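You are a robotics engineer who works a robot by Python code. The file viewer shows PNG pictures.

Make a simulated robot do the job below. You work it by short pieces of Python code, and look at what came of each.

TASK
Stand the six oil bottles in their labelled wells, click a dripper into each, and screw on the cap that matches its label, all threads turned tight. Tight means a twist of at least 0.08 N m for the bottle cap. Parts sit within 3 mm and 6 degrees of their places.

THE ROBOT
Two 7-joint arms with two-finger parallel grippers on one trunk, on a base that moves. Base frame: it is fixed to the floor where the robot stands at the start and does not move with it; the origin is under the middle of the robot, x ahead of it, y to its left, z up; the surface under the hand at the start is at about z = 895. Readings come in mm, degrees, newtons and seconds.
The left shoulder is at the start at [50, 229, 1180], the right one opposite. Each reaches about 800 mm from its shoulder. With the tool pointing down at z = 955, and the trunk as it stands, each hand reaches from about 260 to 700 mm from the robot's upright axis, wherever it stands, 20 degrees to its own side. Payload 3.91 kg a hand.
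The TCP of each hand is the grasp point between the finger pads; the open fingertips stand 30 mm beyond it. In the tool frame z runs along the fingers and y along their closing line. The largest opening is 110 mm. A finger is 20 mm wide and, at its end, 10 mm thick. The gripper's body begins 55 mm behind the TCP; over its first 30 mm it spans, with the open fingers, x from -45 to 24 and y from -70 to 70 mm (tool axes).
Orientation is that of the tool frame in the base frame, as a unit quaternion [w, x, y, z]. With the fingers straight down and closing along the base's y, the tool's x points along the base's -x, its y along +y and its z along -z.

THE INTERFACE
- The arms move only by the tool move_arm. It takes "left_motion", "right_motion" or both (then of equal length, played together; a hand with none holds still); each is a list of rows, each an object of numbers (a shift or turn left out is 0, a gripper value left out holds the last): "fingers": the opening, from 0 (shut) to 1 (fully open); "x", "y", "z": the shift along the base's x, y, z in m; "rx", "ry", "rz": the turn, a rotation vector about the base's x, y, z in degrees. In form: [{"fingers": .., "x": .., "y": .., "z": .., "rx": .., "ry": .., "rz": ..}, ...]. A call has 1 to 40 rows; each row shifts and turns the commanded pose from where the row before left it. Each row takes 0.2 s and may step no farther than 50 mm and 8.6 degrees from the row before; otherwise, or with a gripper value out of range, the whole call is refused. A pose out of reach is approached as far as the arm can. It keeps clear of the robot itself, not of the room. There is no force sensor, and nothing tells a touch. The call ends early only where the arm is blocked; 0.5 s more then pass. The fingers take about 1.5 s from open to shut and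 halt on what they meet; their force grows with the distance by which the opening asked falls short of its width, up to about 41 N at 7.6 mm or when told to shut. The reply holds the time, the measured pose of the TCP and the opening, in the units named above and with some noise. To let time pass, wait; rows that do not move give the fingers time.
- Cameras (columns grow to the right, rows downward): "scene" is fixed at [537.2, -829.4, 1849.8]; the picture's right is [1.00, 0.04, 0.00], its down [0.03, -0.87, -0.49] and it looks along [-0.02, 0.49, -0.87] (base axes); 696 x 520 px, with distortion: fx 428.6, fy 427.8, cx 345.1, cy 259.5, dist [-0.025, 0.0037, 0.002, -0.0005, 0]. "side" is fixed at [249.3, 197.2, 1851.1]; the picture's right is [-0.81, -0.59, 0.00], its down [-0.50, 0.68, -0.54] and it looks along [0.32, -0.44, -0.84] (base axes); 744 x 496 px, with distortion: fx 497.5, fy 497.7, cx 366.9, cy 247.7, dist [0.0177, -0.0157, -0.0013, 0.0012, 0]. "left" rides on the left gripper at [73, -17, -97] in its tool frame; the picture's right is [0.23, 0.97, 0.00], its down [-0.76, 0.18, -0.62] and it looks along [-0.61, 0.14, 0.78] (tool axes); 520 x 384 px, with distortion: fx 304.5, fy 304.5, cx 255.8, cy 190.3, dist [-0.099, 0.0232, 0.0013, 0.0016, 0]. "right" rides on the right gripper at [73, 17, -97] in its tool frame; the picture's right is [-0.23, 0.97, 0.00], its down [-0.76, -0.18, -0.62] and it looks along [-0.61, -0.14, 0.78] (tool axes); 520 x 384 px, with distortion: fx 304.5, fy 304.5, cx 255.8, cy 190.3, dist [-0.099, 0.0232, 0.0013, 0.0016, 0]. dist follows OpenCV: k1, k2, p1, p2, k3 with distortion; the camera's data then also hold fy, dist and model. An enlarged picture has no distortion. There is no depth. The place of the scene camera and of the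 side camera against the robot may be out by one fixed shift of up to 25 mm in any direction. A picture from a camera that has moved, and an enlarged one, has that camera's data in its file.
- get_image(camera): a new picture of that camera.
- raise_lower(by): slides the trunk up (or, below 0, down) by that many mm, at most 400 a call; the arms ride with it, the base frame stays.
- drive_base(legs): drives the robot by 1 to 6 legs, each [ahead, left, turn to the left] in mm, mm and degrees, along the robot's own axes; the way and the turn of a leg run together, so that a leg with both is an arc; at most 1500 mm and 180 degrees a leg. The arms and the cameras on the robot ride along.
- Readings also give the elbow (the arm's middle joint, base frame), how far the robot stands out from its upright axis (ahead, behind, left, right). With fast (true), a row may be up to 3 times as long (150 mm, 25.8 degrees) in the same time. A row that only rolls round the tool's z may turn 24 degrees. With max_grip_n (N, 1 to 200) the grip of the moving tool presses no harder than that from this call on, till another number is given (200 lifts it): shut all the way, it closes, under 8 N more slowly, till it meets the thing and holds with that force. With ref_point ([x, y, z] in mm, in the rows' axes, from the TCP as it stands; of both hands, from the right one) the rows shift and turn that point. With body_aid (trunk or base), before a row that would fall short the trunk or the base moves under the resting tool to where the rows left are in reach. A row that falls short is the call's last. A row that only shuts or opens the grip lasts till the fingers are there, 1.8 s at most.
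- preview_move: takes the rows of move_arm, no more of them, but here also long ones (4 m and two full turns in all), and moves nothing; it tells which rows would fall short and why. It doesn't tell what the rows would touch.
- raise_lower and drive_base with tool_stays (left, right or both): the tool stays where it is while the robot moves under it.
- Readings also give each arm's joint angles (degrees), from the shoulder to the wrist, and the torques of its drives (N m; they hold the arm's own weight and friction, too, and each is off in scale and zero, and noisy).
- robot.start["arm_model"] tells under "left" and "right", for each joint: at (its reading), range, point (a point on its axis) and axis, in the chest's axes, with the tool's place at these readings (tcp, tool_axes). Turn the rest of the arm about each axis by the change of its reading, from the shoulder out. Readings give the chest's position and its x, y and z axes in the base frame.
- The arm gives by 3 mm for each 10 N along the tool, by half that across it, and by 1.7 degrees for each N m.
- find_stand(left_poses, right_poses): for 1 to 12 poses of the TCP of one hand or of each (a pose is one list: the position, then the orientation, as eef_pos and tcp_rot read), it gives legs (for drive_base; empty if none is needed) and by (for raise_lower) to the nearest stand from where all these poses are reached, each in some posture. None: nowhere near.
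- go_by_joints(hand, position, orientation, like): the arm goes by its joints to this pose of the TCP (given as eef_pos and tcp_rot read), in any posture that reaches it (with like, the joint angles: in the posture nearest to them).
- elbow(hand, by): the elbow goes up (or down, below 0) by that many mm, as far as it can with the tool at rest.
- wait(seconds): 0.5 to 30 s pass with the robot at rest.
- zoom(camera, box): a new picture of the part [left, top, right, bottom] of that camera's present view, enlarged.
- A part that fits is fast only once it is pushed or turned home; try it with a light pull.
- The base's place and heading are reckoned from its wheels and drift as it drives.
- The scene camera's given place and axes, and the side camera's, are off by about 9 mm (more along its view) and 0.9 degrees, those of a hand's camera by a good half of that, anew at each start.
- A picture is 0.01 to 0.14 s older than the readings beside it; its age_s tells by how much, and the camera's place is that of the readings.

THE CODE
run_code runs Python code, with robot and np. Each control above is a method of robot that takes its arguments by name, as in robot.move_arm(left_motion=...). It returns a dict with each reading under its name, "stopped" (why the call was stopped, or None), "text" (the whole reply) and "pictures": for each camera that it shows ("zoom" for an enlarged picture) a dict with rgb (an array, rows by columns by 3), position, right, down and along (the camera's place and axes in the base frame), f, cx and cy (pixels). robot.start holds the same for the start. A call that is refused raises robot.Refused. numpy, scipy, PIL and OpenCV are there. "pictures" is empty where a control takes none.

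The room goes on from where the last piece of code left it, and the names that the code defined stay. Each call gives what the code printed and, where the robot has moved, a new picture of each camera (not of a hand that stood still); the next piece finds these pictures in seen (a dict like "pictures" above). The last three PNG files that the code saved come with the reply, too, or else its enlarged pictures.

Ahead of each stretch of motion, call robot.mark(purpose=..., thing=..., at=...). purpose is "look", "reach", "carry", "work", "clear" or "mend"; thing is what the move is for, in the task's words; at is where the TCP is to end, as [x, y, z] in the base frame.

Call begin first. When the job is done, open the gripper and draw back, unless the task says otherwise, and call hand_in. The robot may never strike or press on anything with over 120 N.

Request:
begin()

```text
The code runs in /workdir/runs/start0.
time_s: 0.0
left_eef_pos: [416.0, -30.8, 1247.5]
left_tcp_rot: [0.0, 0.0, 1.0, 0.0]
left_opening: 110.1
left_joint angles: [119.3, 4.7, -81.2, 72.0, -64.4, 108.4, -106.2]
left_joint torques: [11.5, 2.64, 4.11, -2.1, 0.01, -0.03, 0.01]
left_elbow: [319.1, 235.1, 1334.6]
right_eef_pos: [300.2, -360.8, 1127.4]
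right_tcp_rot: [0.0, 0.0, 1.0, 0.0]
right_opening: 110.2
right_joint angles: [10.4, 106.5, 10.4, 125.7, 115.6, -96.8, 37.2]
right_joint torques: [3.97, 9.36, 3.82, -2.99, -0.11, 0.07, 0.1]
right_elbow: [50.1, -524.1, 1274.3]
trunk travel left (down, up): [-400.0, 103.0]
robot x, y, heading: [0.3, -0.7, -0.3]
stands out: [460.0, 295.0, 298.0, 596.0]
chest position: [0.6, -0.3, 1180.1]
chest axes: [[1.0, 0.0, 0.0], [0.0, 1.0, 0.0], [0.0, 0.0, 1.0]]
at 0 s; pictures: scene, right, left, side
```

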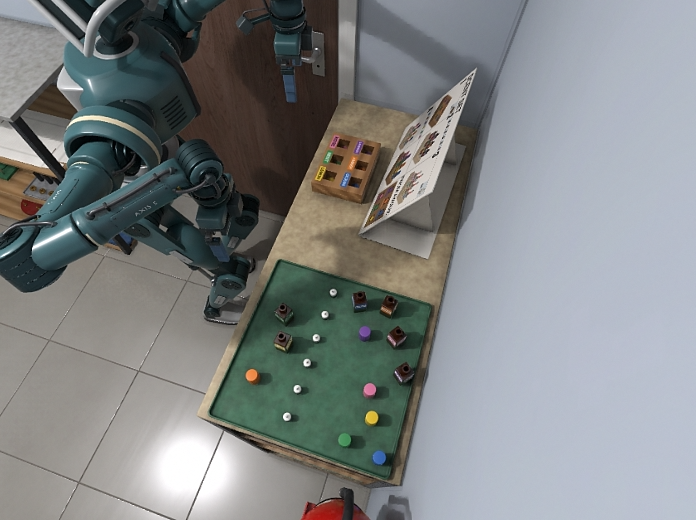

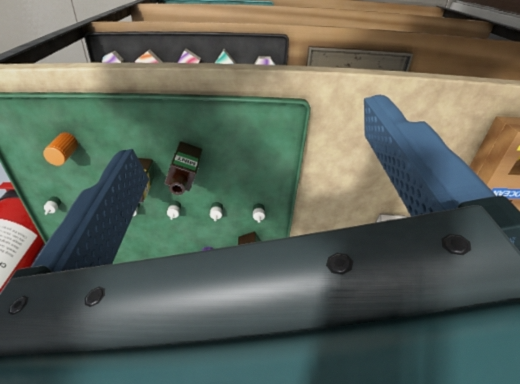

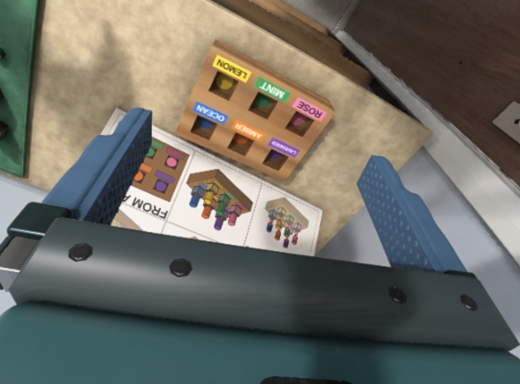

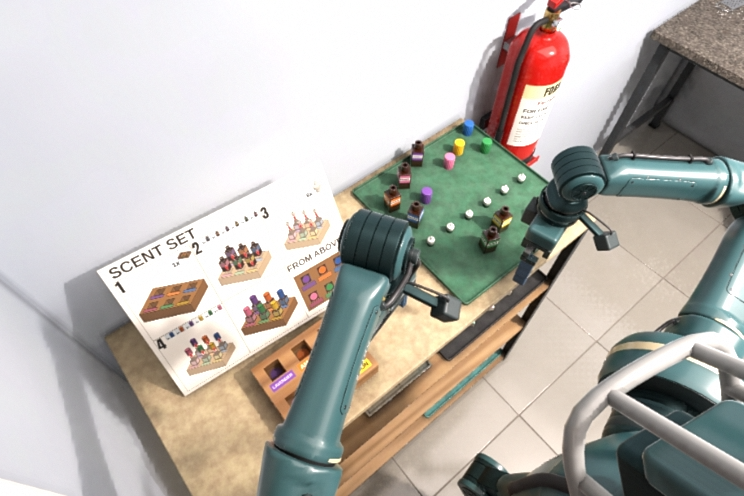

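```python
import json
print(robot.start.keys())
print(json.dumps(robot.start['arm_model'],default=str)[:4000])
for k,p in robot.start['pictures'].items():
    print(k,{kk:vv for kk,vv in p.items() if kk!='rgb'})
r=robot.zoom(camera='side',box=[90,170,360,400])
r=robot.zoom(camera='side',box=[350,100,570,310])
r=robot.zoom(camera='scene',box=[200,250,450,490])
```

```text
dict_keys(['stopped', 'text', 'time_s', 'left_eef_pos', 'left_tcp_rot', 'left_opening', 'left_joint angles', 'left_joint torques', 'left_elbow', 'right_eef_pos', 'right_tcp_rot', 'right_opening', 'right_joint angles', 'right_joint torques', 'right_elbow', 'trunk travel left (down, up)', 'robot x, y, heading', 'stands out', 'chest position', 'chest axes', 'pictures', 'arm_model'])
{"left": {"at": [119.27, 4.71, -81.18, 72.01, -64.41, 108.38, -106.18], "range": [[-66.0, 170.0], [-23.0, 147.0], [-147.0, 147.0], [2.0, 144.0], [-164.0, 164.0], [-115.0, 115.0], [-172.0, 172.0]], "point": [[50.0, 164.6, 0.0], [50.0, 229.0, 0.0], [130.9, 236.6, 45.3], [319.4, 234.8, 154.5], [361.4, 154.9, 193.0], [415.3, -31.0, 257.4], [415.3, -31.0, 202.4]], "axis": [[0.0, -1.0, 0.0], [-0.4889, 0.0, 0.8723], [-0.8694, -0.0822, -0.4873], [0.4941, -0.1529, -0.8558], [-0.2645, 0.9113, -0.3155], [0.9604, 0.2787, 0.0], [0.0, 0.0001, 1.0]], "slides": [false, false, false, false, false, false, false], "tcp": [415.3, -31.0, 67.4], "tool_axes": [[-1.0, -0.0001, 0.0], [-0.0001, 1.0, -0.0001], [0.0, -0.0001, -1.0]]}, "right": {"at": [10.37, 106.52, 10.35, 125.69, 115.62, -96.79, 37.23], "range": [[-66.0, 170.0], [-23.0, 147.0], [-147.0, 147.0], [2.0, 144.0], [-164.0, 164.0], [-115.0, 115.0], [-172.0, 172.0]], "point": [[50.0, -164.6, 0.0], [50.0, -229.0, 0.0], [45.2, -318.2, 26.0], [52.9, -525.2, 93.6], [138.9, -482.5, 113.6], [300.1, -359.9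, 137.7], [300.1, -359.9, 82.7]], "axis": [[0.0, -1.0, 0.0], [-0.9837, 0.0, -0.18], [-0.0512, -0.9587, 0.2796], [-0.3465, 0.2796, 0.8954], [0.7906, 0.6008, 0.1183], [0.6051, -0.7962, -0.0001], [0.0001, 0.0002, -1.0]], "slides": [false, false, false, false, false, false, false], "tcp": [300.2, -359.9, -52.3], "tool_axes": [[-1.0, 0.0, -0.0001], [0.0, 1.0, 0.0002], [0.0001, 0.0002, -1.0]]}}
scene {'position': array([ 537.2, -829.4, 1849.8]), 'right': array([0.9994, 0.0356, 0.    ]), 'down': array([ 0.031 , -0.8709, -0.4905]), 'along': array([-0.0175,  0.4902, -0.8714]), 'f': 428.6, 'cx': 345.1, 'cy': 259.5, 'fy': 427.8, 'dist': array([-0.025 ,  0.0037,  0.002 , -0.0005,  0.    ]), 'model': 'radial', 'age_s': 0.036}
right {'position': array([ 227.1, -342.9, 1225.7]), 'right': array([ 2.280e-01,  9.737e-01, -4.000e-04]), 'down': array([ 0.7603, -0.1778,  0.6247]), 'along': array([ 0.6083, -0.1427, -0.7809]), 'f': 304.5, 'cx': 255.8, 'cy': 190.3, 'fy': 304.5, 'dist': array([-0.099 ,  0.0232,  0.0013,  0.0016,  0.    ]), 'model': 'radial', 'age_s': 0.033}
left {'position': array([ 342.2,  -48.9, 1343.9]), 'right': array([-0.2268,  0.9739, -0.0012]), 'down': array([0.762 , 0.1783, 0.6226]), 'along': array([ 0.6066,  0.1403, -0.7826]), 'f': 304.5, 'cx': 255.8, 'cy': 190.3, 'fy': 304.5, 'dist': array([-0.099 ,  0.0232,  0.0013,  0.0016,  0.    ]), 'model': 'radial', 'age_s': 0.034}
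side {'position': array([ 249.3,  197.2, 1851.1]), 'right': array([-0.8064, -0.5913,  0.    ]), 'down': array([-0.4959,  0.6762, -0.5448]), 'along': array([ 0.3222, -0.4393, -0.8386]), 'f': 497.5, 'cx': 366.9, 'cy': 247.7, 'fy': 497.7, 'dist': array([ 0.0177, -0.0157, -0.0013,  0.0012,  0.    ]), 'model': 'radial', 'age_s': 0.042}
at 0 s; pictures: 002_zoom.png, 003_zoom.png, 004_zoom.png
```

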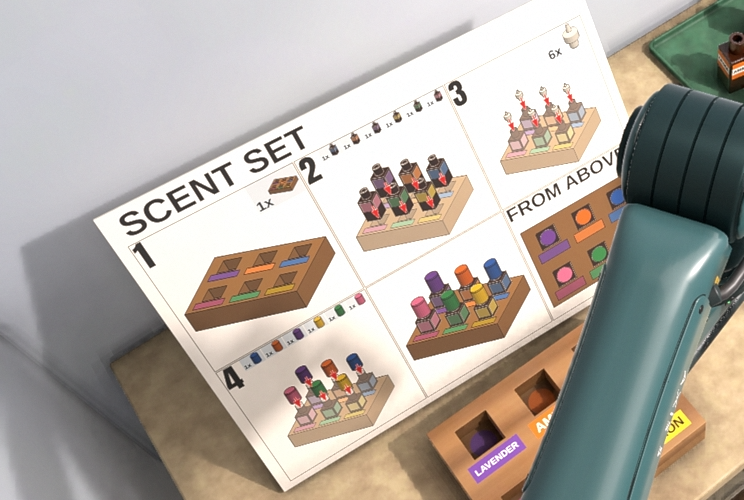

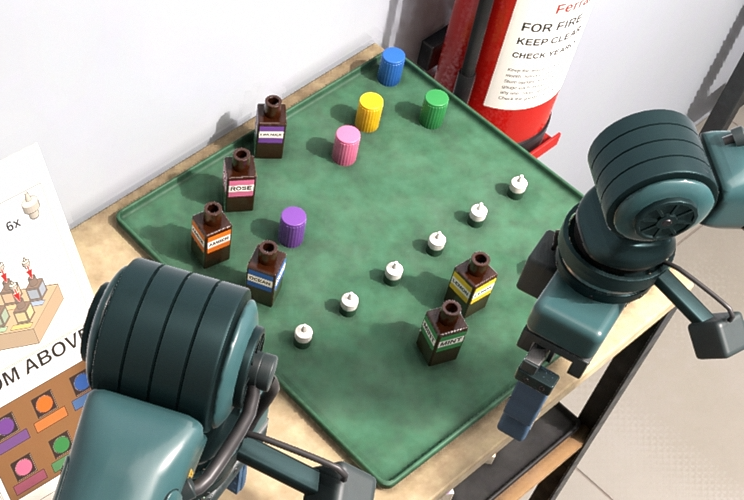

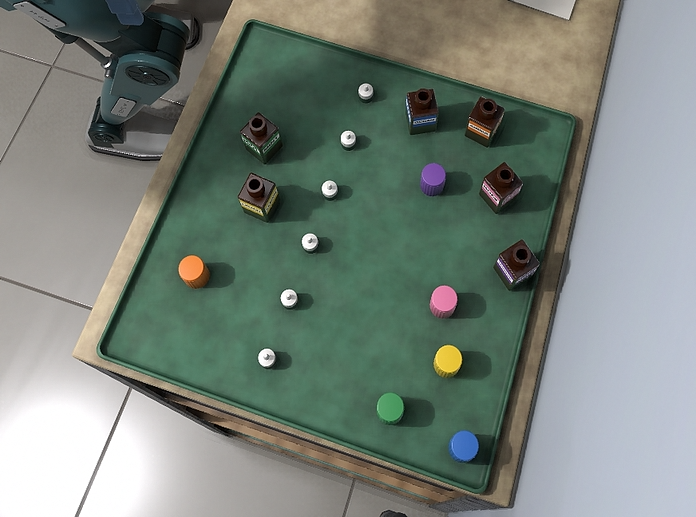

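```python
r=robot.zoom(camera='side',box=[195,200,295,290])
r=robot.zoom(camera='side',box=[250,170,350,260])
r=robot.zoom(camera='side',box=[150,290,310,395])
```

```text
at 0 s; pictures: 005_zoom.png, 006_zoom.png, 007_zoom.png
```

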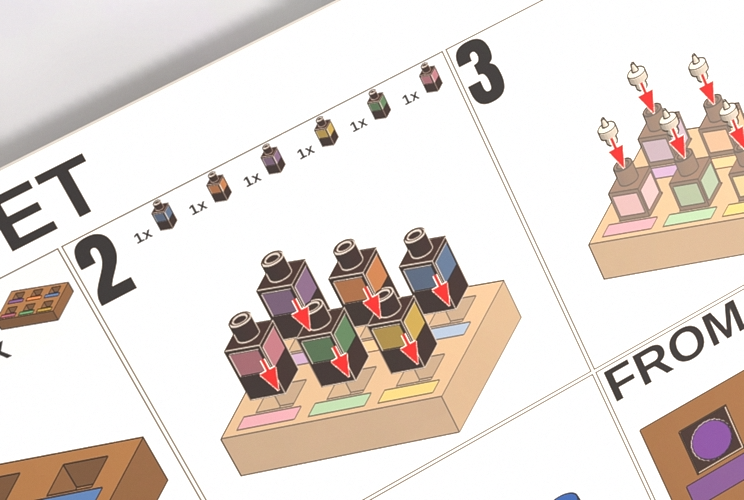

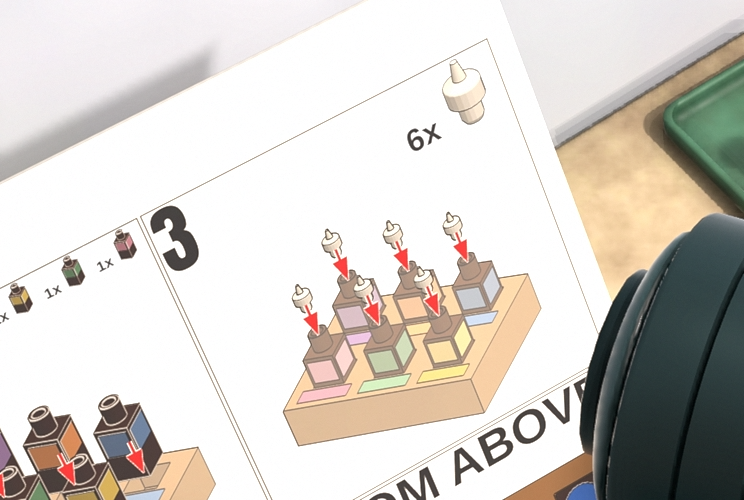

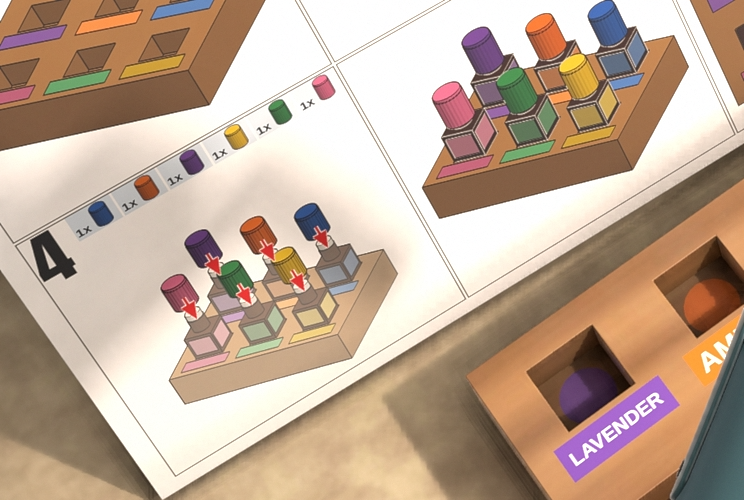

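```python
r=robot.zoom(camera='scene',box=[290,120,410,215])
r=robot.zoom(camera='left',box=[160,30,350,190])
r=robot.zoom(camera='right',box=[120,120,290,250])
```

```text
at 0 s; pictures: 008_zoom.png, 009_zoom.png, 010_zoom.png
```

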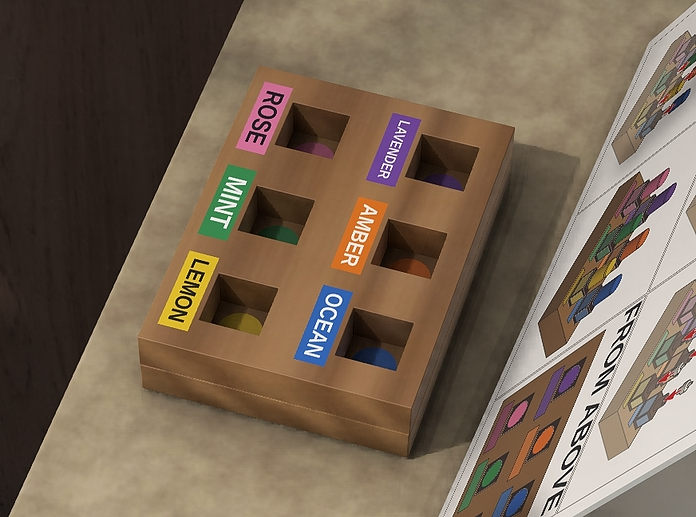

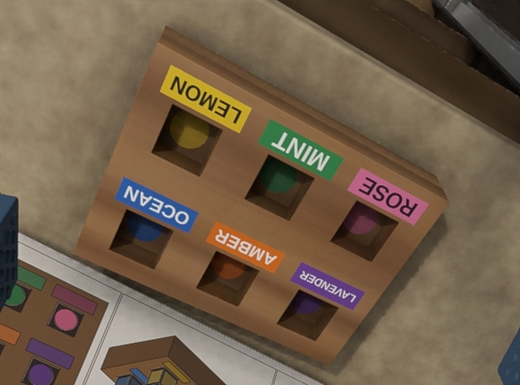

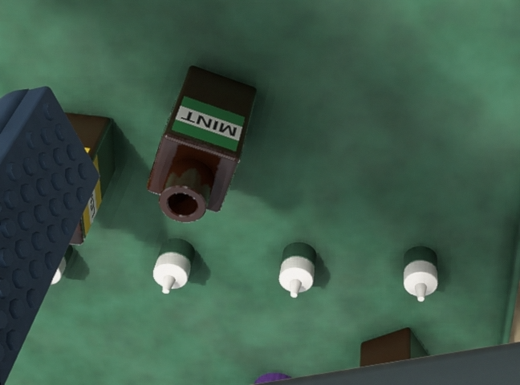

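```python
import cv2, os
from PIL import Image, ImageDraw
from scipy.spatial.transform import Rotation as Rot
from scipy.optimize import least_squares
np.set_printoptions(precision=2,suppress=True,linewidth=160)
def camR(p): return np.array([p['right'],p['down'],p['along']],float)
def ray(p,uv):
    uv=np.array(uv,float).reshape(-1,1,2)
    K=np.array([[p['f'],0,p['cx']],[0,p.get('fy',p['f']),p['cy']],[0,0,1]])
    d=p.get('dist',None)
    if d is None: d=np.zeros(5)
    n=cv2.undistortPointsIter(uv,K,np.array(d,float),None,None,(3,100,1e-10)).reshape(-1,2)
    v=np.c_[n,np.ones(len(n))]@camR(p)
    return v/np.linalg.norm(v,axis=1,keepdims=True)
def proj(p,X):
    X=np.array(X,float).reshape(-1,3)
    c=(X-np.array(p['position']))@camR(p).T
    x=c[:,0]/c[:,2];y=c[:,1]/c[:,2]
    d=p.get('dist',None)
    if d is not None:
        k1,k2,p1,p2,k3=d; r2=x*x+y*y; f=1+k1*r2+k2*r2**2+k3*r2**3
        x,y=x*f+2*p1*x*y+p2*(r2+2*x*x), y*f+p1*(r2+2*y*y)+2*p2*x*y
    return np.c_[p['f']*x+p['cx'],p.get('fy',p['f'])*y+p['cy']]
def onz(p,uv,z):
    v=ray(p,uv);o=np.array(p['position']);t=(z-o[2])/v[:,2]
    return o+v*t[:,None]
def tri(obs):
    A=np.zeros((3,3));b=np.zeros(3)
    for p,uv in obs:
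        v=ray(p,uv)[0];M=np.eye(3)-np.outer(v,v);A+=M;b+=M@np.array(p['position'])
    X=np.linalg.solve(A,b)
    res=[np.linalg.norm(np.cross(X-np.array(p['position']),ray(p,uv)[0])) for p,uv in obs]
    return X,np.array(res)
def Z(cam,box):
    r=robot.zoom(camera=cam,box=[float(b) for b in box]); return r['pictures']['zoom']
def meta(p): return {k:v for k,v in p.items() if k!='rgb'}
def save(p,name,scale=1):
    im=p['rgb'] if isinstance(p,dict) else p
    im=Image.fromarray(np.asarray(im).astype(np.uint8))
    if scale!=1: im=im.resize((int(im.width*scale),int(im.height*scale)),Image.LANCZOS)
    im.save(name)
S0=robot.start['pictures']
zs=Z('scene',[340,280,440,355]); print(meta(zs),zs['rgb'].shape)
zd=Z('side',[375,135,500,235]); print(meta(zd),zd['rgb'].shape)
zl=Z('left',[160,30,350,190]); print(meta(zl),zl['rgb'].shape)
print(os.listdir('.'))
```

```text
{'position': array([ 537.2, -829.4, 1849.8]), 'right': array([1.  , 0.04, 0.  ]), 'down': array([ 0.03, -0.87, -0.49]), 'along': array([-0.02,  0.49, -0.87]), 'f': 2947.6, 'cx': 38.4, 'cy': -141.5, 'age_s': 0.036} (517, 696, 3)
{'position': array([ 249.3,  197.2, 1851.1]), 'right': array([-0.81, -0.59,  0.  ]), 'down': array([-0.5 ,  0.68, -0.54]), 'along': array([ 0.32, -0.44, -0.84]), 'f': 2492.7, 'cx': 19.1, 'cy': 563.6, 'age_s': 0.042} (500, 744, 3)
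{'position': array([ 342.2,  -48.9, 1343.9]), 'right': array([-0.23,  0.97, -0.  ]), 'down': array([0.76, 0.18, 0.62]), 'along': array([ 0.61,  0.14, -0.78]), 'f': 703.6, 'cx': 262.6, 'cy': 385.7, 'age_s': 0.034} (385, 520, 3)
['now.json', '.link', '.new', '.mark', '.shown', 'printed.txt', 'pics']
at 0 s; pictures: 011_zoom.png, 012_zoom.png, 013_zoom.png
```

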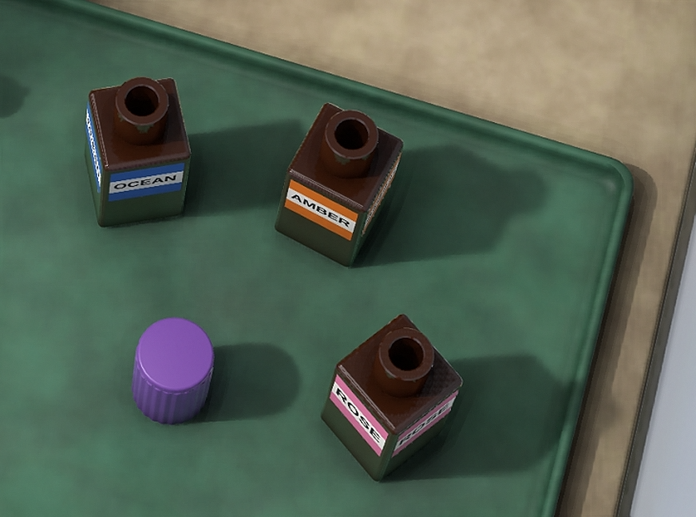

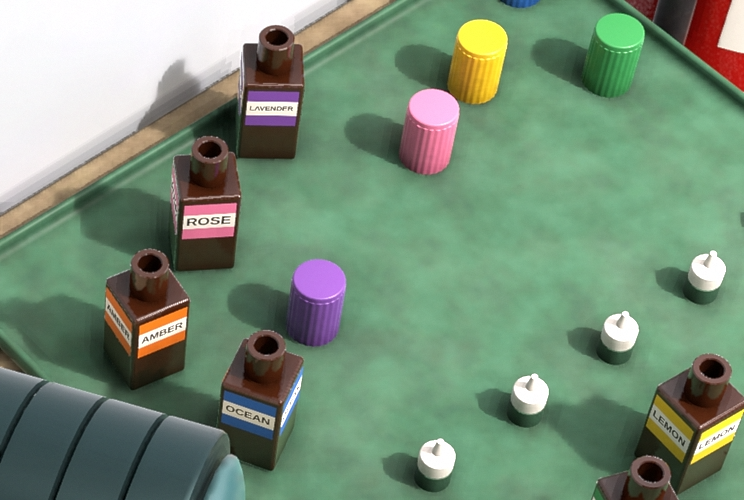

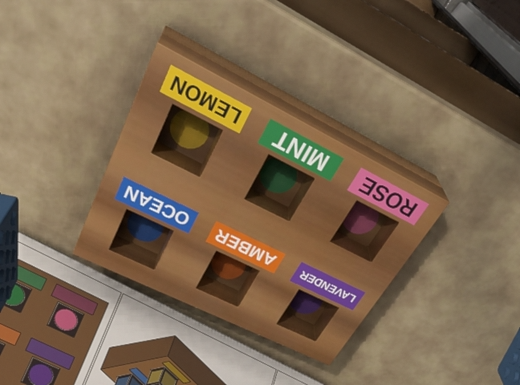

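```python
pts={'ocean':((141,101),(265,345)),'amber':((350,131),(149,263)),'rose':((406,353),(210,150)),'purple':((175,346),(320,280))}
for k,(a,b) in pts.items():
    X,res=tri([(zs,a),(zd,b)]);print(k,X,res)
sc=S0['scene'];sd=S0['side']
for k,uv,z in [('lav',(407,368),960),('mint',(283,307),960),('lemon',(282,337),960),('orange',(251,374),930),('pink',(370,389),930),('yellow',(372,417),930),('green',(345,439),930),('blue',(380,457),930),('d1',(333,292),920),('d6',(287,416),920),('w_rose',(345,143),930),('w_lav',(369,149),930),('w_lemon',(330,176),930),('w_ocean',(355,183),930),('tc1',(198,414),895),('tc2',(401,486),895),('tc3',(340,100),895),('tc4',(476,127),895),('sheet_top1',(476,69),1100),('sheet_bl',(361,234),895)]:
    print(k,onz(sc,uv,z))
a=Z('scene',[230,280,350,370]);b=Z('scene',[240,355,340,430]);c=Z('scene',[330,355,440,475])
```

```text
ocean [ 561.76 -423.12  971.68] [5.72 5.72]
amber [ 630.04 -431.18  971.69] [5.9 5.9]
rose [ 646.54 -505.91  970.39] [5.97 5.97]
purple [ 574.76 -494.69  937.89] [5.29 5.29]
lav [[ 657.75 -584.28  960.  ]]
mint [[ 384.5  -456.14  960.  ]]
lemon [[ 389.81 -526.2   960.  ]]
orange [[ 327.22 -600.91  930.  ]]
pink [[ 582.35 -623.35  930.  ]]
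yellow [[ 586.89 -679.56  930.  ]]
green [[ 533.26 -723.45  930.  ]]
blue [[ 603.04 -754.04  930.  ]]
d1 [[ 492.84 -396.5   920.  ]]
d6 [[ 411.73 -682.24  920.  ]]
w_rose [[504.56  78.96 930.  ]]
w_lav [[574.76  57.81 930.  ]]
w_lemon [[467.44 -47.39 930.  ]]
w_ocean [[537.3 -69.8 930. ]]
tc1 [[ 218.09 -681.49  895.  ]]
tc2 [[ 646.97 -802.5   895.  ]]
tc3 [[480.25 304.37 895.  ]]
tc4 [[909.45 197.93 895.  ]]
sheet_top1 [[ 856.14  199.82 1100.  ]]
sheet_bl [[ 557.32 -213.24  895.  ]]
at 0 s; pictures: 014_zoom.png, 015_zoom.png, 016_zoom.png
```

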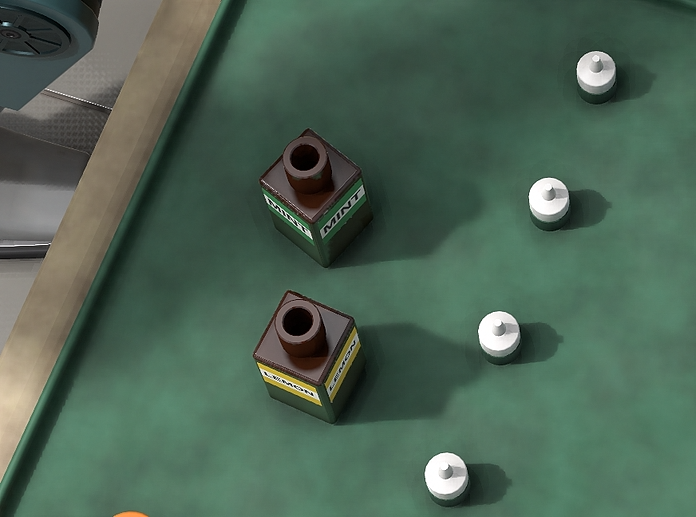

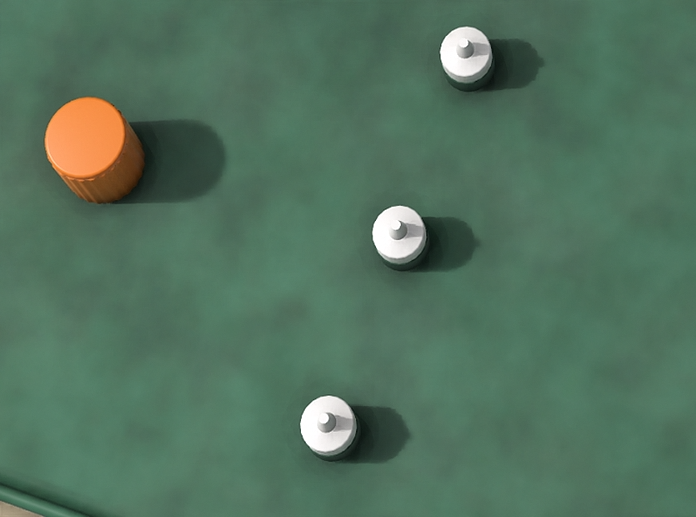

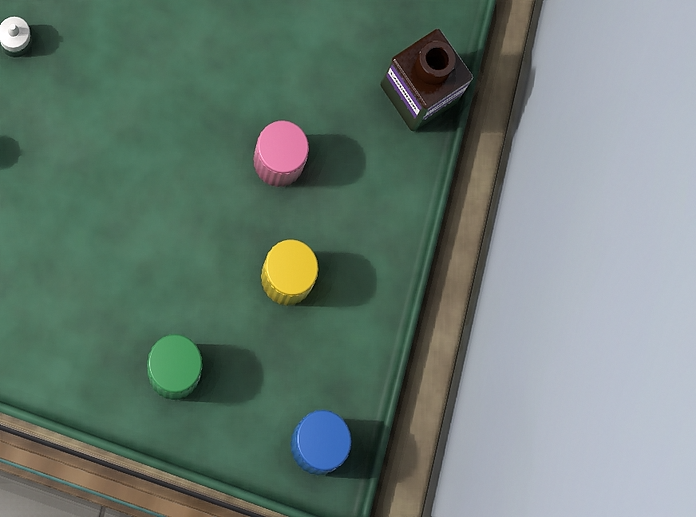

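```python
a=Z('scene',[100,150,320,340]);b=Z('side',[400,300,744,496]);c=Z('scene',[200,0,520,240])
```

```text
at 0 s; pictures: 017_zoom.png, 018_zoom.png, 019_zoom.png
```

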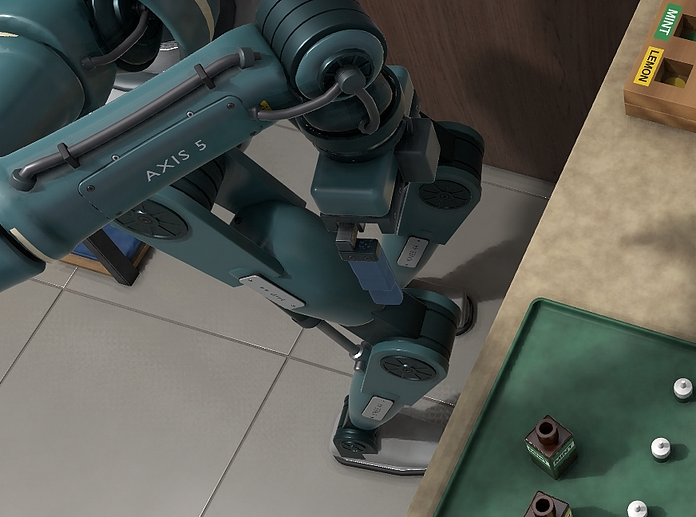

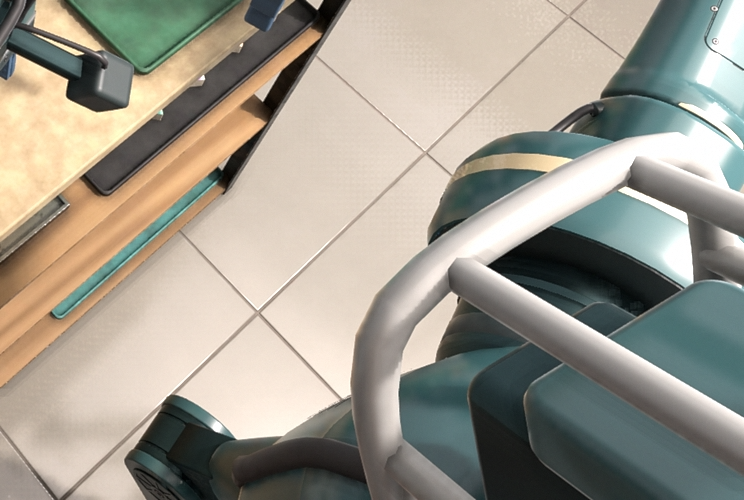

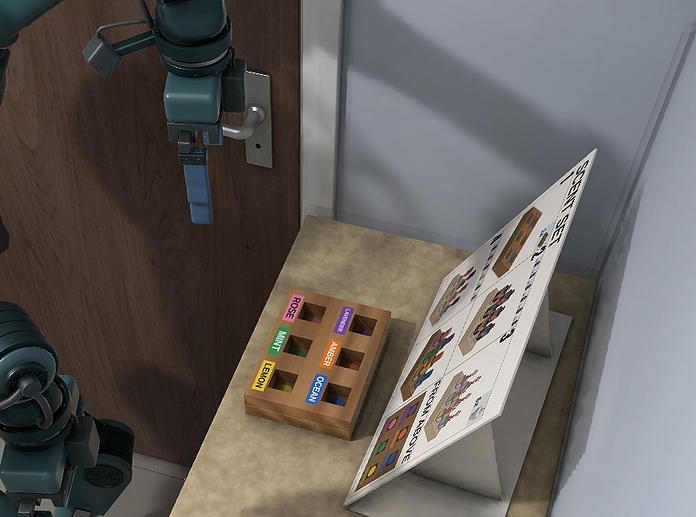

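```python
# left knee
print('knee L',tri([(a,(455,140)),(b,(160,430))]))
for z in (350,400,450,500): print(z,onz(a,(410,360),z),onz(a,(460,330),z),onz(a,(450,190),z),onz(b,(165,400),z),onz(b,(130,470),z))
print('foot',onz(a,(335,455),10),onz(a,(420,470),10),onz(a,(472,320),10))
print('shelf foot',onz(b,(225,192),0),onz(b,(0,385),0))
print('sheet TL',tri([(c,(597,149)),(sd,(97,270))]))
print('sheet BL',onz(sd,(184,393),897))
print('sheet BR',onz(c,(345,505),897))
print('sheet TR',tri([(sc,(428,194)),(sd,(323,166))]))
print('table corner',tri([(sc,(476,127)),(sd,(106,335))]))
print('door handle',onz(c,(230,130),1000),onz(c,(230,130),900))
print('door bottom',onz(a,(520,175),0),onz(a,(280,125),0))
d=Z('scene',[360,420,480,520]); e=Z('side',[430,60,600,200])
```

```text
knee L (array([199.57, -53.74, 811.02]), array([18.57, 18.57]))
350 [[  69.32 -102.58  350.  ]] [[134.63 -51.1  350.  ]] [[ 83.02 196.54 350.  ]] [[ 164.21 -207.56  350.  ]] [[ 158.75 -108.83  350.  ]]
400 [[  84.92 -126.81  400.  ]] [[148.05 -77.05 400.  ]] [[ 98.16 162.34 400.  ]] [[ 167.04 -194.08  400.  ]] [[161.77 -98.64 400.  ]]
450 [[ 100.52 -151.04  450.  ]] [[ 161.47 -102.99  450.  ]] [[113.3  128.14 450.  ]] [[ 169.88 -180.6   450.  ]] [[164.79 -88.44 450.  ]]
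500 [[ 116.12 -175.27  500.  ]] [[ 174.89 -128.94  500.  ]] [[128.44  93.94 500.  ]] [[ 172.71 -167.12  500.  ]] [[167.8  -78.25 500.  ]]
foot [[-134.46 -121.42   10.  ]] [[  14.32 -143.15   10.  ]] [[ 62.15 146.5   10.  ]]
shelf foot [[ 230.48 -670.11    0.  ]] [[ 370.89 -164.09    0.  ]]
sheet TL (array([ 837.02,  125.78, 1158.78]), array([2.37, 2.37]))
sheet BL [[702.39 173.51 897.  ]]
sheet BR [[ 552.32 -215.54  897.  ]]
sheet TR (array([ 691.69, -270.72, 1147.09]), array([3.18, 3.18]))
table corner (array([907.48, 185.22, 909.66]), array([3.69, 3.69]))
door handle [[ 369.    366.12 1000.  ]] [[349.21 506.81 900.  ]]
door bottom [[108.73 476.28   0.  ]] [[-387.96  581.43    0.  ]]
at 0 s; pictures: 020_zoom.png, 021_zoom.png
```

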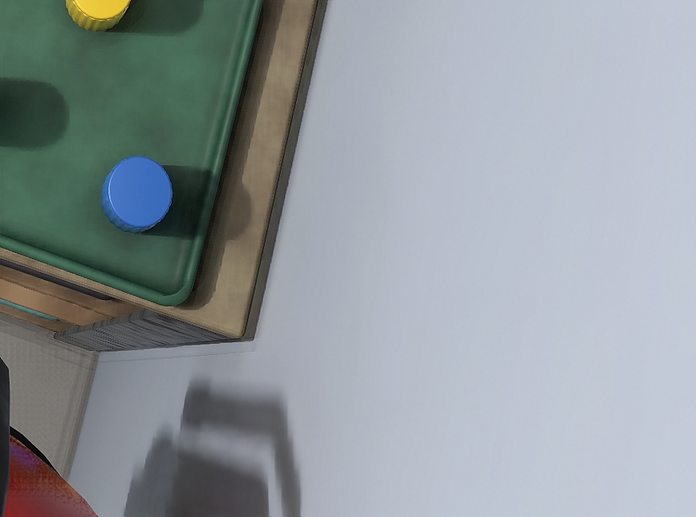

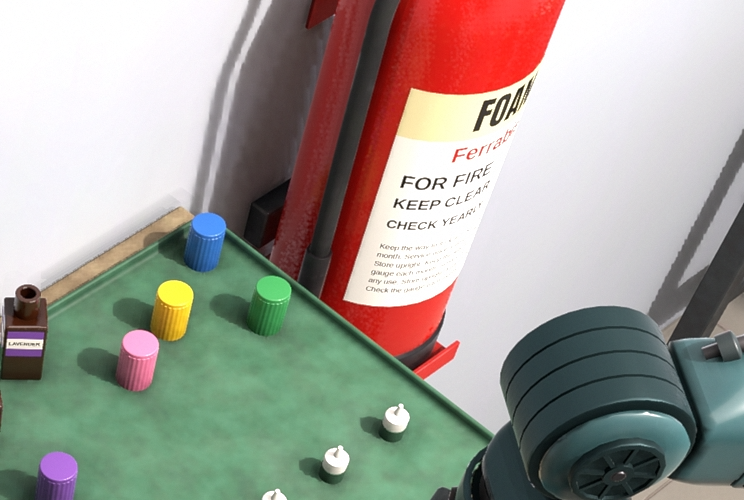

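```python
print('wall floor',onz(d,(100,352),0),onz(d,(68,478),0))
for P in (onz(d,(100,352),0)[0],onz(d,(68,478),0)[0],onz(d,(245,338),897)[0],onz(d,(318,0),897)[0]): print(P, P[0]*.966-P[1]*.257)
g1=Z('scene',[230,10,340,110]);g2=Z('scene',[180,170,290,275]);g3=Z('side',[500,170,630,295])
```

```text
wall floor [[ 637.3  -789.91    0.  ]] [[ 614.32 -871.98    0.  ]]
[ 637.3  -789.91    0.  ] 818.6435597394141
[ 614.32 -871.98    0.  ] 817.5333194423154
[ 644.86 -802.28  897.  ] 829.1234050429969
[ 678.59 -677.    897.  ] 829.5047468052371
at 0 s; pictures: 022_zoom.png, 023_zoom.png, 024_zoom.png
```

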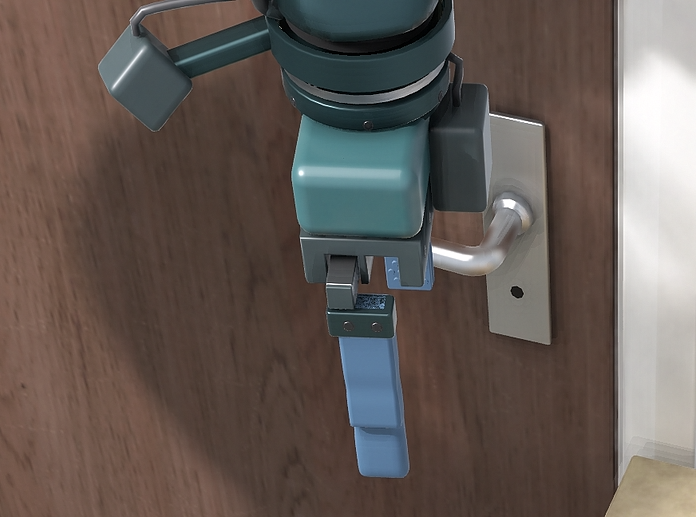

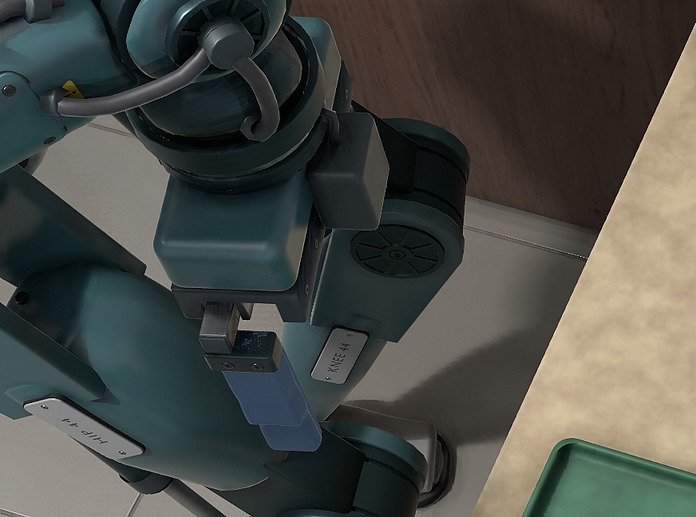

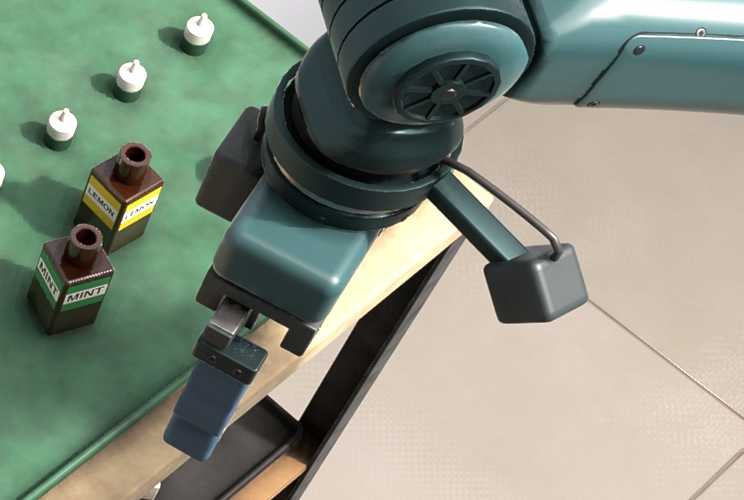

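```python
AM=robot.start['arm_model']
def fk(hand,q,full=False):
    m=AM[hand];R=np.eye(3);t=np.zeros(3);pts=[];axs=[]
    for i in range(7):
        a_=np.array(m['axis'][i]);a_=a_/np.linalg.norm(a_);p=np.array(m['point'][i])
        pts.append(R@p+t);axs.append(R@a_)
        Ri=Rot.from_rotvec(a_*np.radians(q[i]-m['at'][i])).as_matrix()
        t=R@(p-Ri@p)+t;R=R@Ri
    P=R@np.array(m['tcp'])+t;Rt=R@np.array(m['tool_axes']).T
    return (P,Rt,np.array(pts),np.array(axs)) if full else (P,Rt)
def Rz(d): return Rot.from_euler('z',d,degrees=True).as_matrix()
RD=np.diag([-1.,1,-1])
def Rtool(yaw,tilt=0):
    # tilt>0: fingers point outward (away from the camera side)
    return Rz(yaw)@Rot.from_euler('y',-tilt,degrees=True).as_matrix()@RD
def ik(hand,P,R,q0,it=80,w=0.03):
    m=AM[hand];rg=np.array(m['range']);q=np.array(q0,float);mid=rg.mean(1);half=(rg[:,1]-rg[:,0])/2
    for k in range(it):
        p,r,pts,axs=fk(hand,q,True)
        e=np.r_[P-p,200*Rot.from_matrix(R@r.T).as_rotvec()]
        J=np.array([np.r_[np.cross(axs[i],p-pts[i]),200*axs[i]] for i in range(7)]).T
        Jp=J.T@np.linalg.inv(J@J.T+25*np.eye(6))
        s=(q-mid)/half;g=-w*s**5*5;g[6]=0
        dq=Jp@e+(np.eye(7)-np.linalg.pinv(J)@J)@g*(k<it-10)
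        dq=np.degrees(dq);n=np.abs(dq).max()
        if n>15:dq*=15/n
        q=np.clip(q+dq,rg[:,0],rg[:,1])
    p,r,pts,axs=fk(hand,q,True)
    return q,np.linalg.norm(P-p),np.degrees(np.linalg.norm(Rot.from_matrix(R@r.T).as_rotvec())),pts
TY=-15.2
U=Rz(TY)[:,0];V=Rz(TY)[:,1]
def uv2xy(u,v): return (u*U+v*V)[:2]
T={'blue':(603,-754,945),'green':(533,-723,945),'lavb':(658,-584,975),'amberb':(630,-431,975),'mint':(385,-456,975),'orange':(327,-601,945),'d6':(412,-682,940),'d1':(493,-396,940),'wlav':(575,58,1000),'wrose':(505,79,1000),'wocean':(537,-70,1000),'wlemon':(467,-47,1000),'wlavH':(575,58,1070)}
def evalstand(ur,vr,th,zc=1180,verbose=False):
    xy=uv2xy(ur,vr);h=TY+th;Rb=Rz(h);o=np.r_[xy,zc];out=[]
    for k,P in T.items():
        Pc=Rb.T@(np.array(P,float)-o);Rc=Rb.T@Rtool(TY)
        q,ep,er,pts=ik('right',Pc,Rc,[40,60,10,90,100,-80,20],it=50)
        el=Rb@pts[3]+o
        if verbose:print(k,q.round(0),round(ep,1),round(er,1),'elbow uvz',np.array([el@U,el@V,el[2]]).round(0),'d',round(np.linalg.norm(pts[5]-pts[1])))
        out.append(ep)
    return np.array(out)
for ur,vr,th in [(70,-150,45),(70,-120,35)]:
    print(ur,vr,th);evalstand(ur,vr,th,verbose=True)
```

```text
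70 -150 45
blue [-15.  81.  28.  37.  75. -90. -12.] 0.0 0.0 elbow uvz [ 490. -489. 1138.] d 592
green [ -39.   61.   67.   70.   60. -104.   -2.] 0.0 0.0 elbow uvz [ 411. -530. 1072.] d 521
lavb [  8.  89.  -9.  66.  89. -89.  21.] 0.0 0.0 elbow uvz [ 501. -481. 1173.] d 533
amberb [ 32.  83. -29.  91.  84. -93.  50.] 0.0 0.0 elbow uvz [ 512. -466. 1151.] d 455
mint [ -56.   45.   69.  143.   79. -111.   55.] 0.0 0.0 elbow uvz [ 315. -558. 1059.] d 233
orange [ -59.   22.   83.  128.   70. -111.   13.] 0.0 0.0 elbow uvz [ 193. -541. 1035.] d 303
d6 [ -53.   39.   80.  102.   64. -109.    4.] 0.0 0.0 elbow uvz [ 289. -553. 1040.] d 416
d1 [-37.  69.  38. 125.  76. -98.  66.] 0.0 0.0 elbow uvz [ 442. -518. 1093.] d 317
wlav [ 87.  12. -82.  57.  84. -95.  89.] 0.0 0.0 elbow uvz [ 517.  -92. 1167.] d 555
wrose [ 89.  11. -86.  69.  88. -93. 103.] 0.0 0.0 elbow uvz [ 514.  -88. 1175.] d 525
wocean [ 89.  39. -87.  95.  89. -93. 101.] 0.0 0.0 elbow uvz [ 574. -225. 1176.] d 442
wlemon [ 91.  35. -89. 105.  91. -91. 115.] 0.0 0.0 elbow uvz [ 569. -204. 1185.] d 404
wlavH [ 96.  11. -86.  55.  92. -98.  89.] 0.0 0.0 elbow uvz [ 513.  -89. 1216.] d 561
70 -120 35
blue [ 73.  65. -27.   8.  42. -88. -26.] 0.6 0.2 elbow uvz [ 515. -426. 1157.] d 611
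green [-26.  76.  39.  63.  73. -95.  -1.] 0.0 0.0 elbow uvz [ 405. -536. 1115.] d 541
lavb [ 62.  71. -49.  56.  75. -96.  16.] 0.0 0.0 elbow uvz [ 495. -454. 1137.] d 557
amberb [ 64.  71. -58.  84.  81. -96.  46.] 0.0 0.0 elbow uvz [ 498. -450. 1137.] d 480
mint [ -49.   58.   59.  138.   80. -108.   55.] 0.0 0.0 elbow uvz [ 312. -562. 1074.] d 256
orange [ -56.   36.   75.  125.   70. -110.   15.] 0.0 0.0 elbow uvz [ 194. -552. 1040.] d 319
d6 [ -47.   52.   69.   97.   66. -106.    5.] 0.0 0.0 elbow uvz [ 286. -559. 1053.] d 433
d1 [ 12.  86. -19. 120.  83. -86.  66.] 0.0 0.0 elbow uvz [ 439. -518. 1155.] d 342
wlav [ 88.   1. -82.  50.  83. -94.  84.] 0.0 0.0 elbow uvz [ 488.  -89. 1169.] d 570
wrose [ 89.   1. -87.  65.  88. -92.  98.] 0.0 0.0 elbow uvz [ 490.  -91. 1178.] d 537
wocean [ 90.  29. -89.  90.  90. -92.  96.] 0.0 0.0 elbow uvz [ 549. -227. 1182.] d 459
wlemon [ 92.  26. -91. 101.  92. -90. 110.] 0.0 0.0 elbow uvz [ 545. -212. 1191.] d 419
wlavH [ 96.  -0. -85.  47.  91. -98.  83.] 0.0 0.0 elbow uvz [ 482.  -85. 1216.] d 575
at 0 s; pictures: none, as the robot has not moved
```

```python
def uvz(P): P=np.array(P,float).reshape(-1,3); return np.c_[P@U,P@V,P[:,2]]
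x1=Z('scene',[290,470,420,520]); x2=Z('side',[490,0,610,90])
print('rear table',uvz(onz(sc,(25,117),900)),onz(sc,(25,117),900),onz(sc,(128,255),0),onz(sc,(60,70),900))
print('far table',onz(sd,(647,35),900),onz(sd,(602,155),0))
X,res=tri([(sc,(347,492)),(sd,(556,5))]);print(X,res,uvz(X))
for z in (900,1000,1100,1200): print(z,uvz(onz(sc,(335,497),z)),uvz(onz(sd,(548,50),z)))
zl_rack=Z('left',[175,35,340,185]); zr_mint=Z('right',[140,135,280,235])
save(x1,'a.png');save(x2,'b.png')
```

```text
rear table [[-555.26   50.18  900.  ]] [[-522.68  194.01  900.  ]] [[-588.3   199.66   -0.  ]] [[-495.68  426.48  900.  ]]
far table [[  377.67 -1455.03   900.  ]] [[  337.2 -1915.8     0. ]]
[ 527.88 -824.39 1255.93] [11.78 11.78] [[ 725.56 -657.15 1255.93]]
900 [[ 716.01 -661.58  900.  ]] [[  889.78 -1007.85   900.  ]]
1000 [[ 718.1  -661.36 1000.  ]] [[ 816.08 -875.   1000.  ]]
1100 [[ 720.19 -661.15 1100.  ]] [[ 742.39 -742.15 1100.  ]]
1200 [[ 722.28 -660.93 1200.  ]] [[ 668.7  -609.31 1200.  ]]
at 0 s; pictures: a.png, b.png
```

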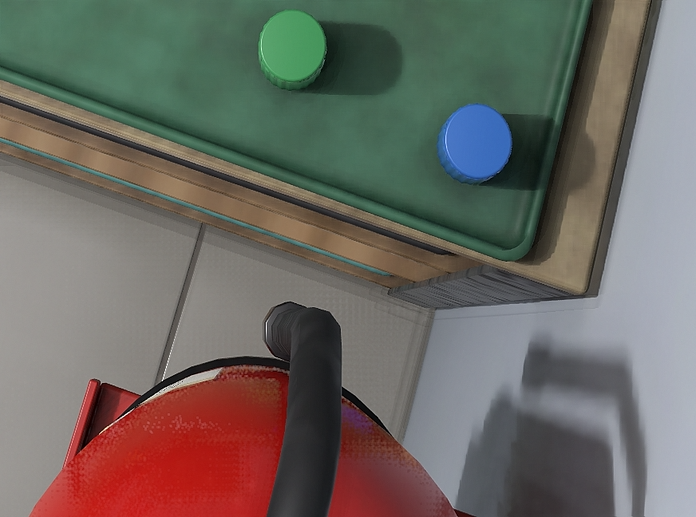

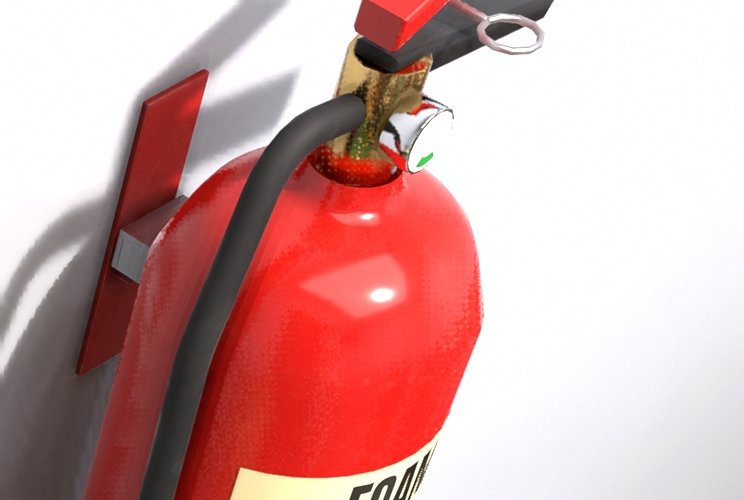

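```python
robot.mark(purpose='reach',thing='ocean oil bottle',at=[562,-423,975])
r=robot.drive_base(legs=[[-23,-180,30]])
print(r['text'])
```

```text
time_s: 2.3
left_eef_pos: [398.3, 3.5, 1246.2]
left_tcp_rot: [0.001, -0.259, 0.966, 0.0]
left_opening: 110.1
left_joint angles: [119.3, 4.7, -81.2, 72.0, -64.4, 108.4, -106.2]
left_joint torques: [11.85, 2.35, 4.32, -2.18, 0.03, -0.03, 0.03]
left_elbow: [185.8, 180.2, 1333.0]
right_eef_pos: [464.0, -340.3, 1127.4]
right_tcp_rot: [0.0, -0.259, 0.966, -0.001]
right_opening: 110.2
right_joint angles: [10.4, 106.5, 10.4, 125.7, 115.6, -96.8, 37.2]
right_joint torques: [4.23, 8.73, 4.04, -2.62, -0.14, 0.06, 0.12]
right_elbow: [331.5, -607.4, 1274.8]
trunk travel left (down, up): [-400.0, 103.0]
robot x, y, heading: [19.5, -178.5, 29.7]
stands out: [460.0, 295.0, 299.0, 596.0]
chest position: [23.2, -178.7, 1180.1]
chest axes: [[0.8658, 0.5003, 0.0001], [-0.5003, 0.8658, -0.0004], [-0.0003, 0.0003, 1.0]]
at 2 s; pictures: scene, right, left, side
```

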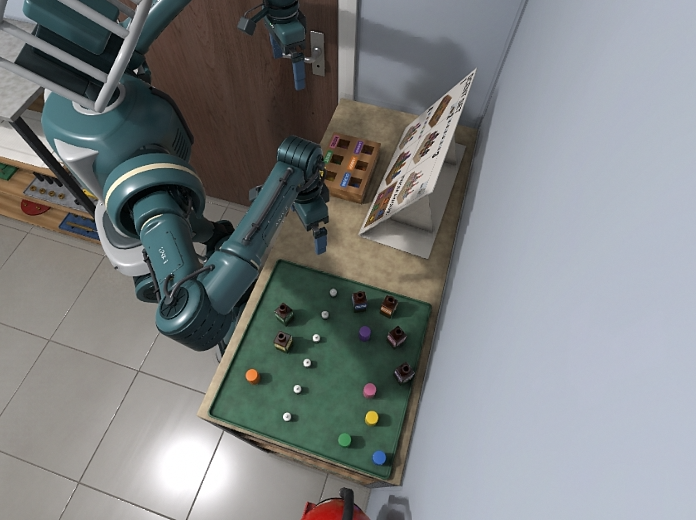

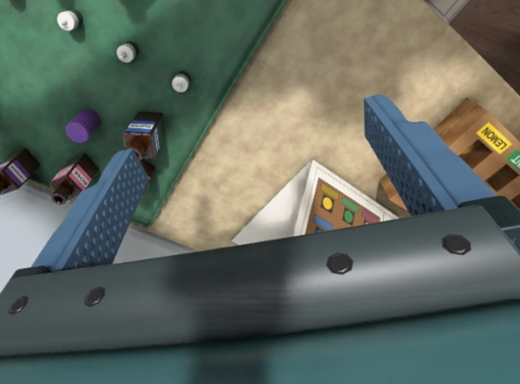

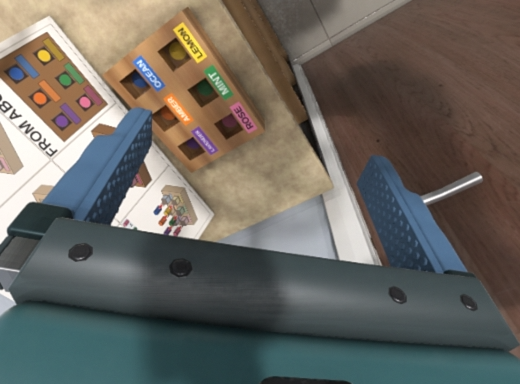

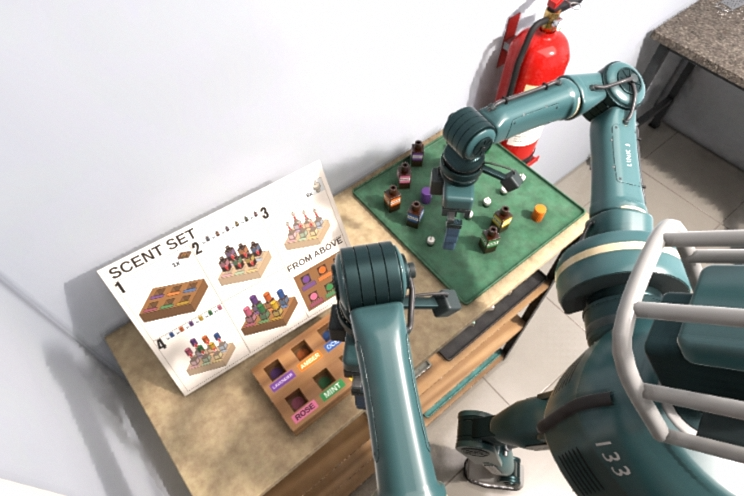

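```python
import time
t0=time.time()
rs=[robot.get_image(camera='right') for i in range(6)]
print(time.time()-t0)
print(rs[0].keys());print(rs[0]['text'])
for r in rs: print(r.get('right_eef_pos'),r.get('right_tcp_rot'),r.get('right_joint torques'),r['pictures']['right']['position'],r['pictures']['right']['along'].tolist())
r=robot.zoom(camera='right',box=[40,0,210,150]);print(r.keys(),r['text'])
t0=time.time();r=robot.preview_move(right_motion=[{'z':0.0}]);print(r,time.time()-t0)
```

```text
3.869988203048706
dict_keys(['stopped', 'text', 'taken', 'pictures'])
taken
None None None [ 393.2 -362.5 1225.7] [0.5969, 0.1803, -0.7818]
None None None [ 393.2 -362.5 1225.7] [0.5969, 0.1803, -0.7818]
None None None [ 393.2 -362.5 1225.7] [0.5969, 0.1803, -0.7818]
None None None [ 393.2 -362.5 1225.7] [0.5969, 0.1803, -0.7818]
None None None [ 393.2 -362.5 1225.7] [0.5969, 0.1803, -0.7818]
None None None [ 393.2 -362.5 1225.7] [0.5969, 0.1803, -0.7818]
dict_keys(['stopped', 'text', '2.30 times; it has an f, cx and cy of its own', 'pictures']) 2.30 times; it has an f, cx and cy of its own
{'stopped': None, 'text': 'every row is in reach', 'every row is in reach': '', 'pictures': {}} 0.17456603050231934
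at 2 s; pictures: scene, side, 037_zoom.png
```

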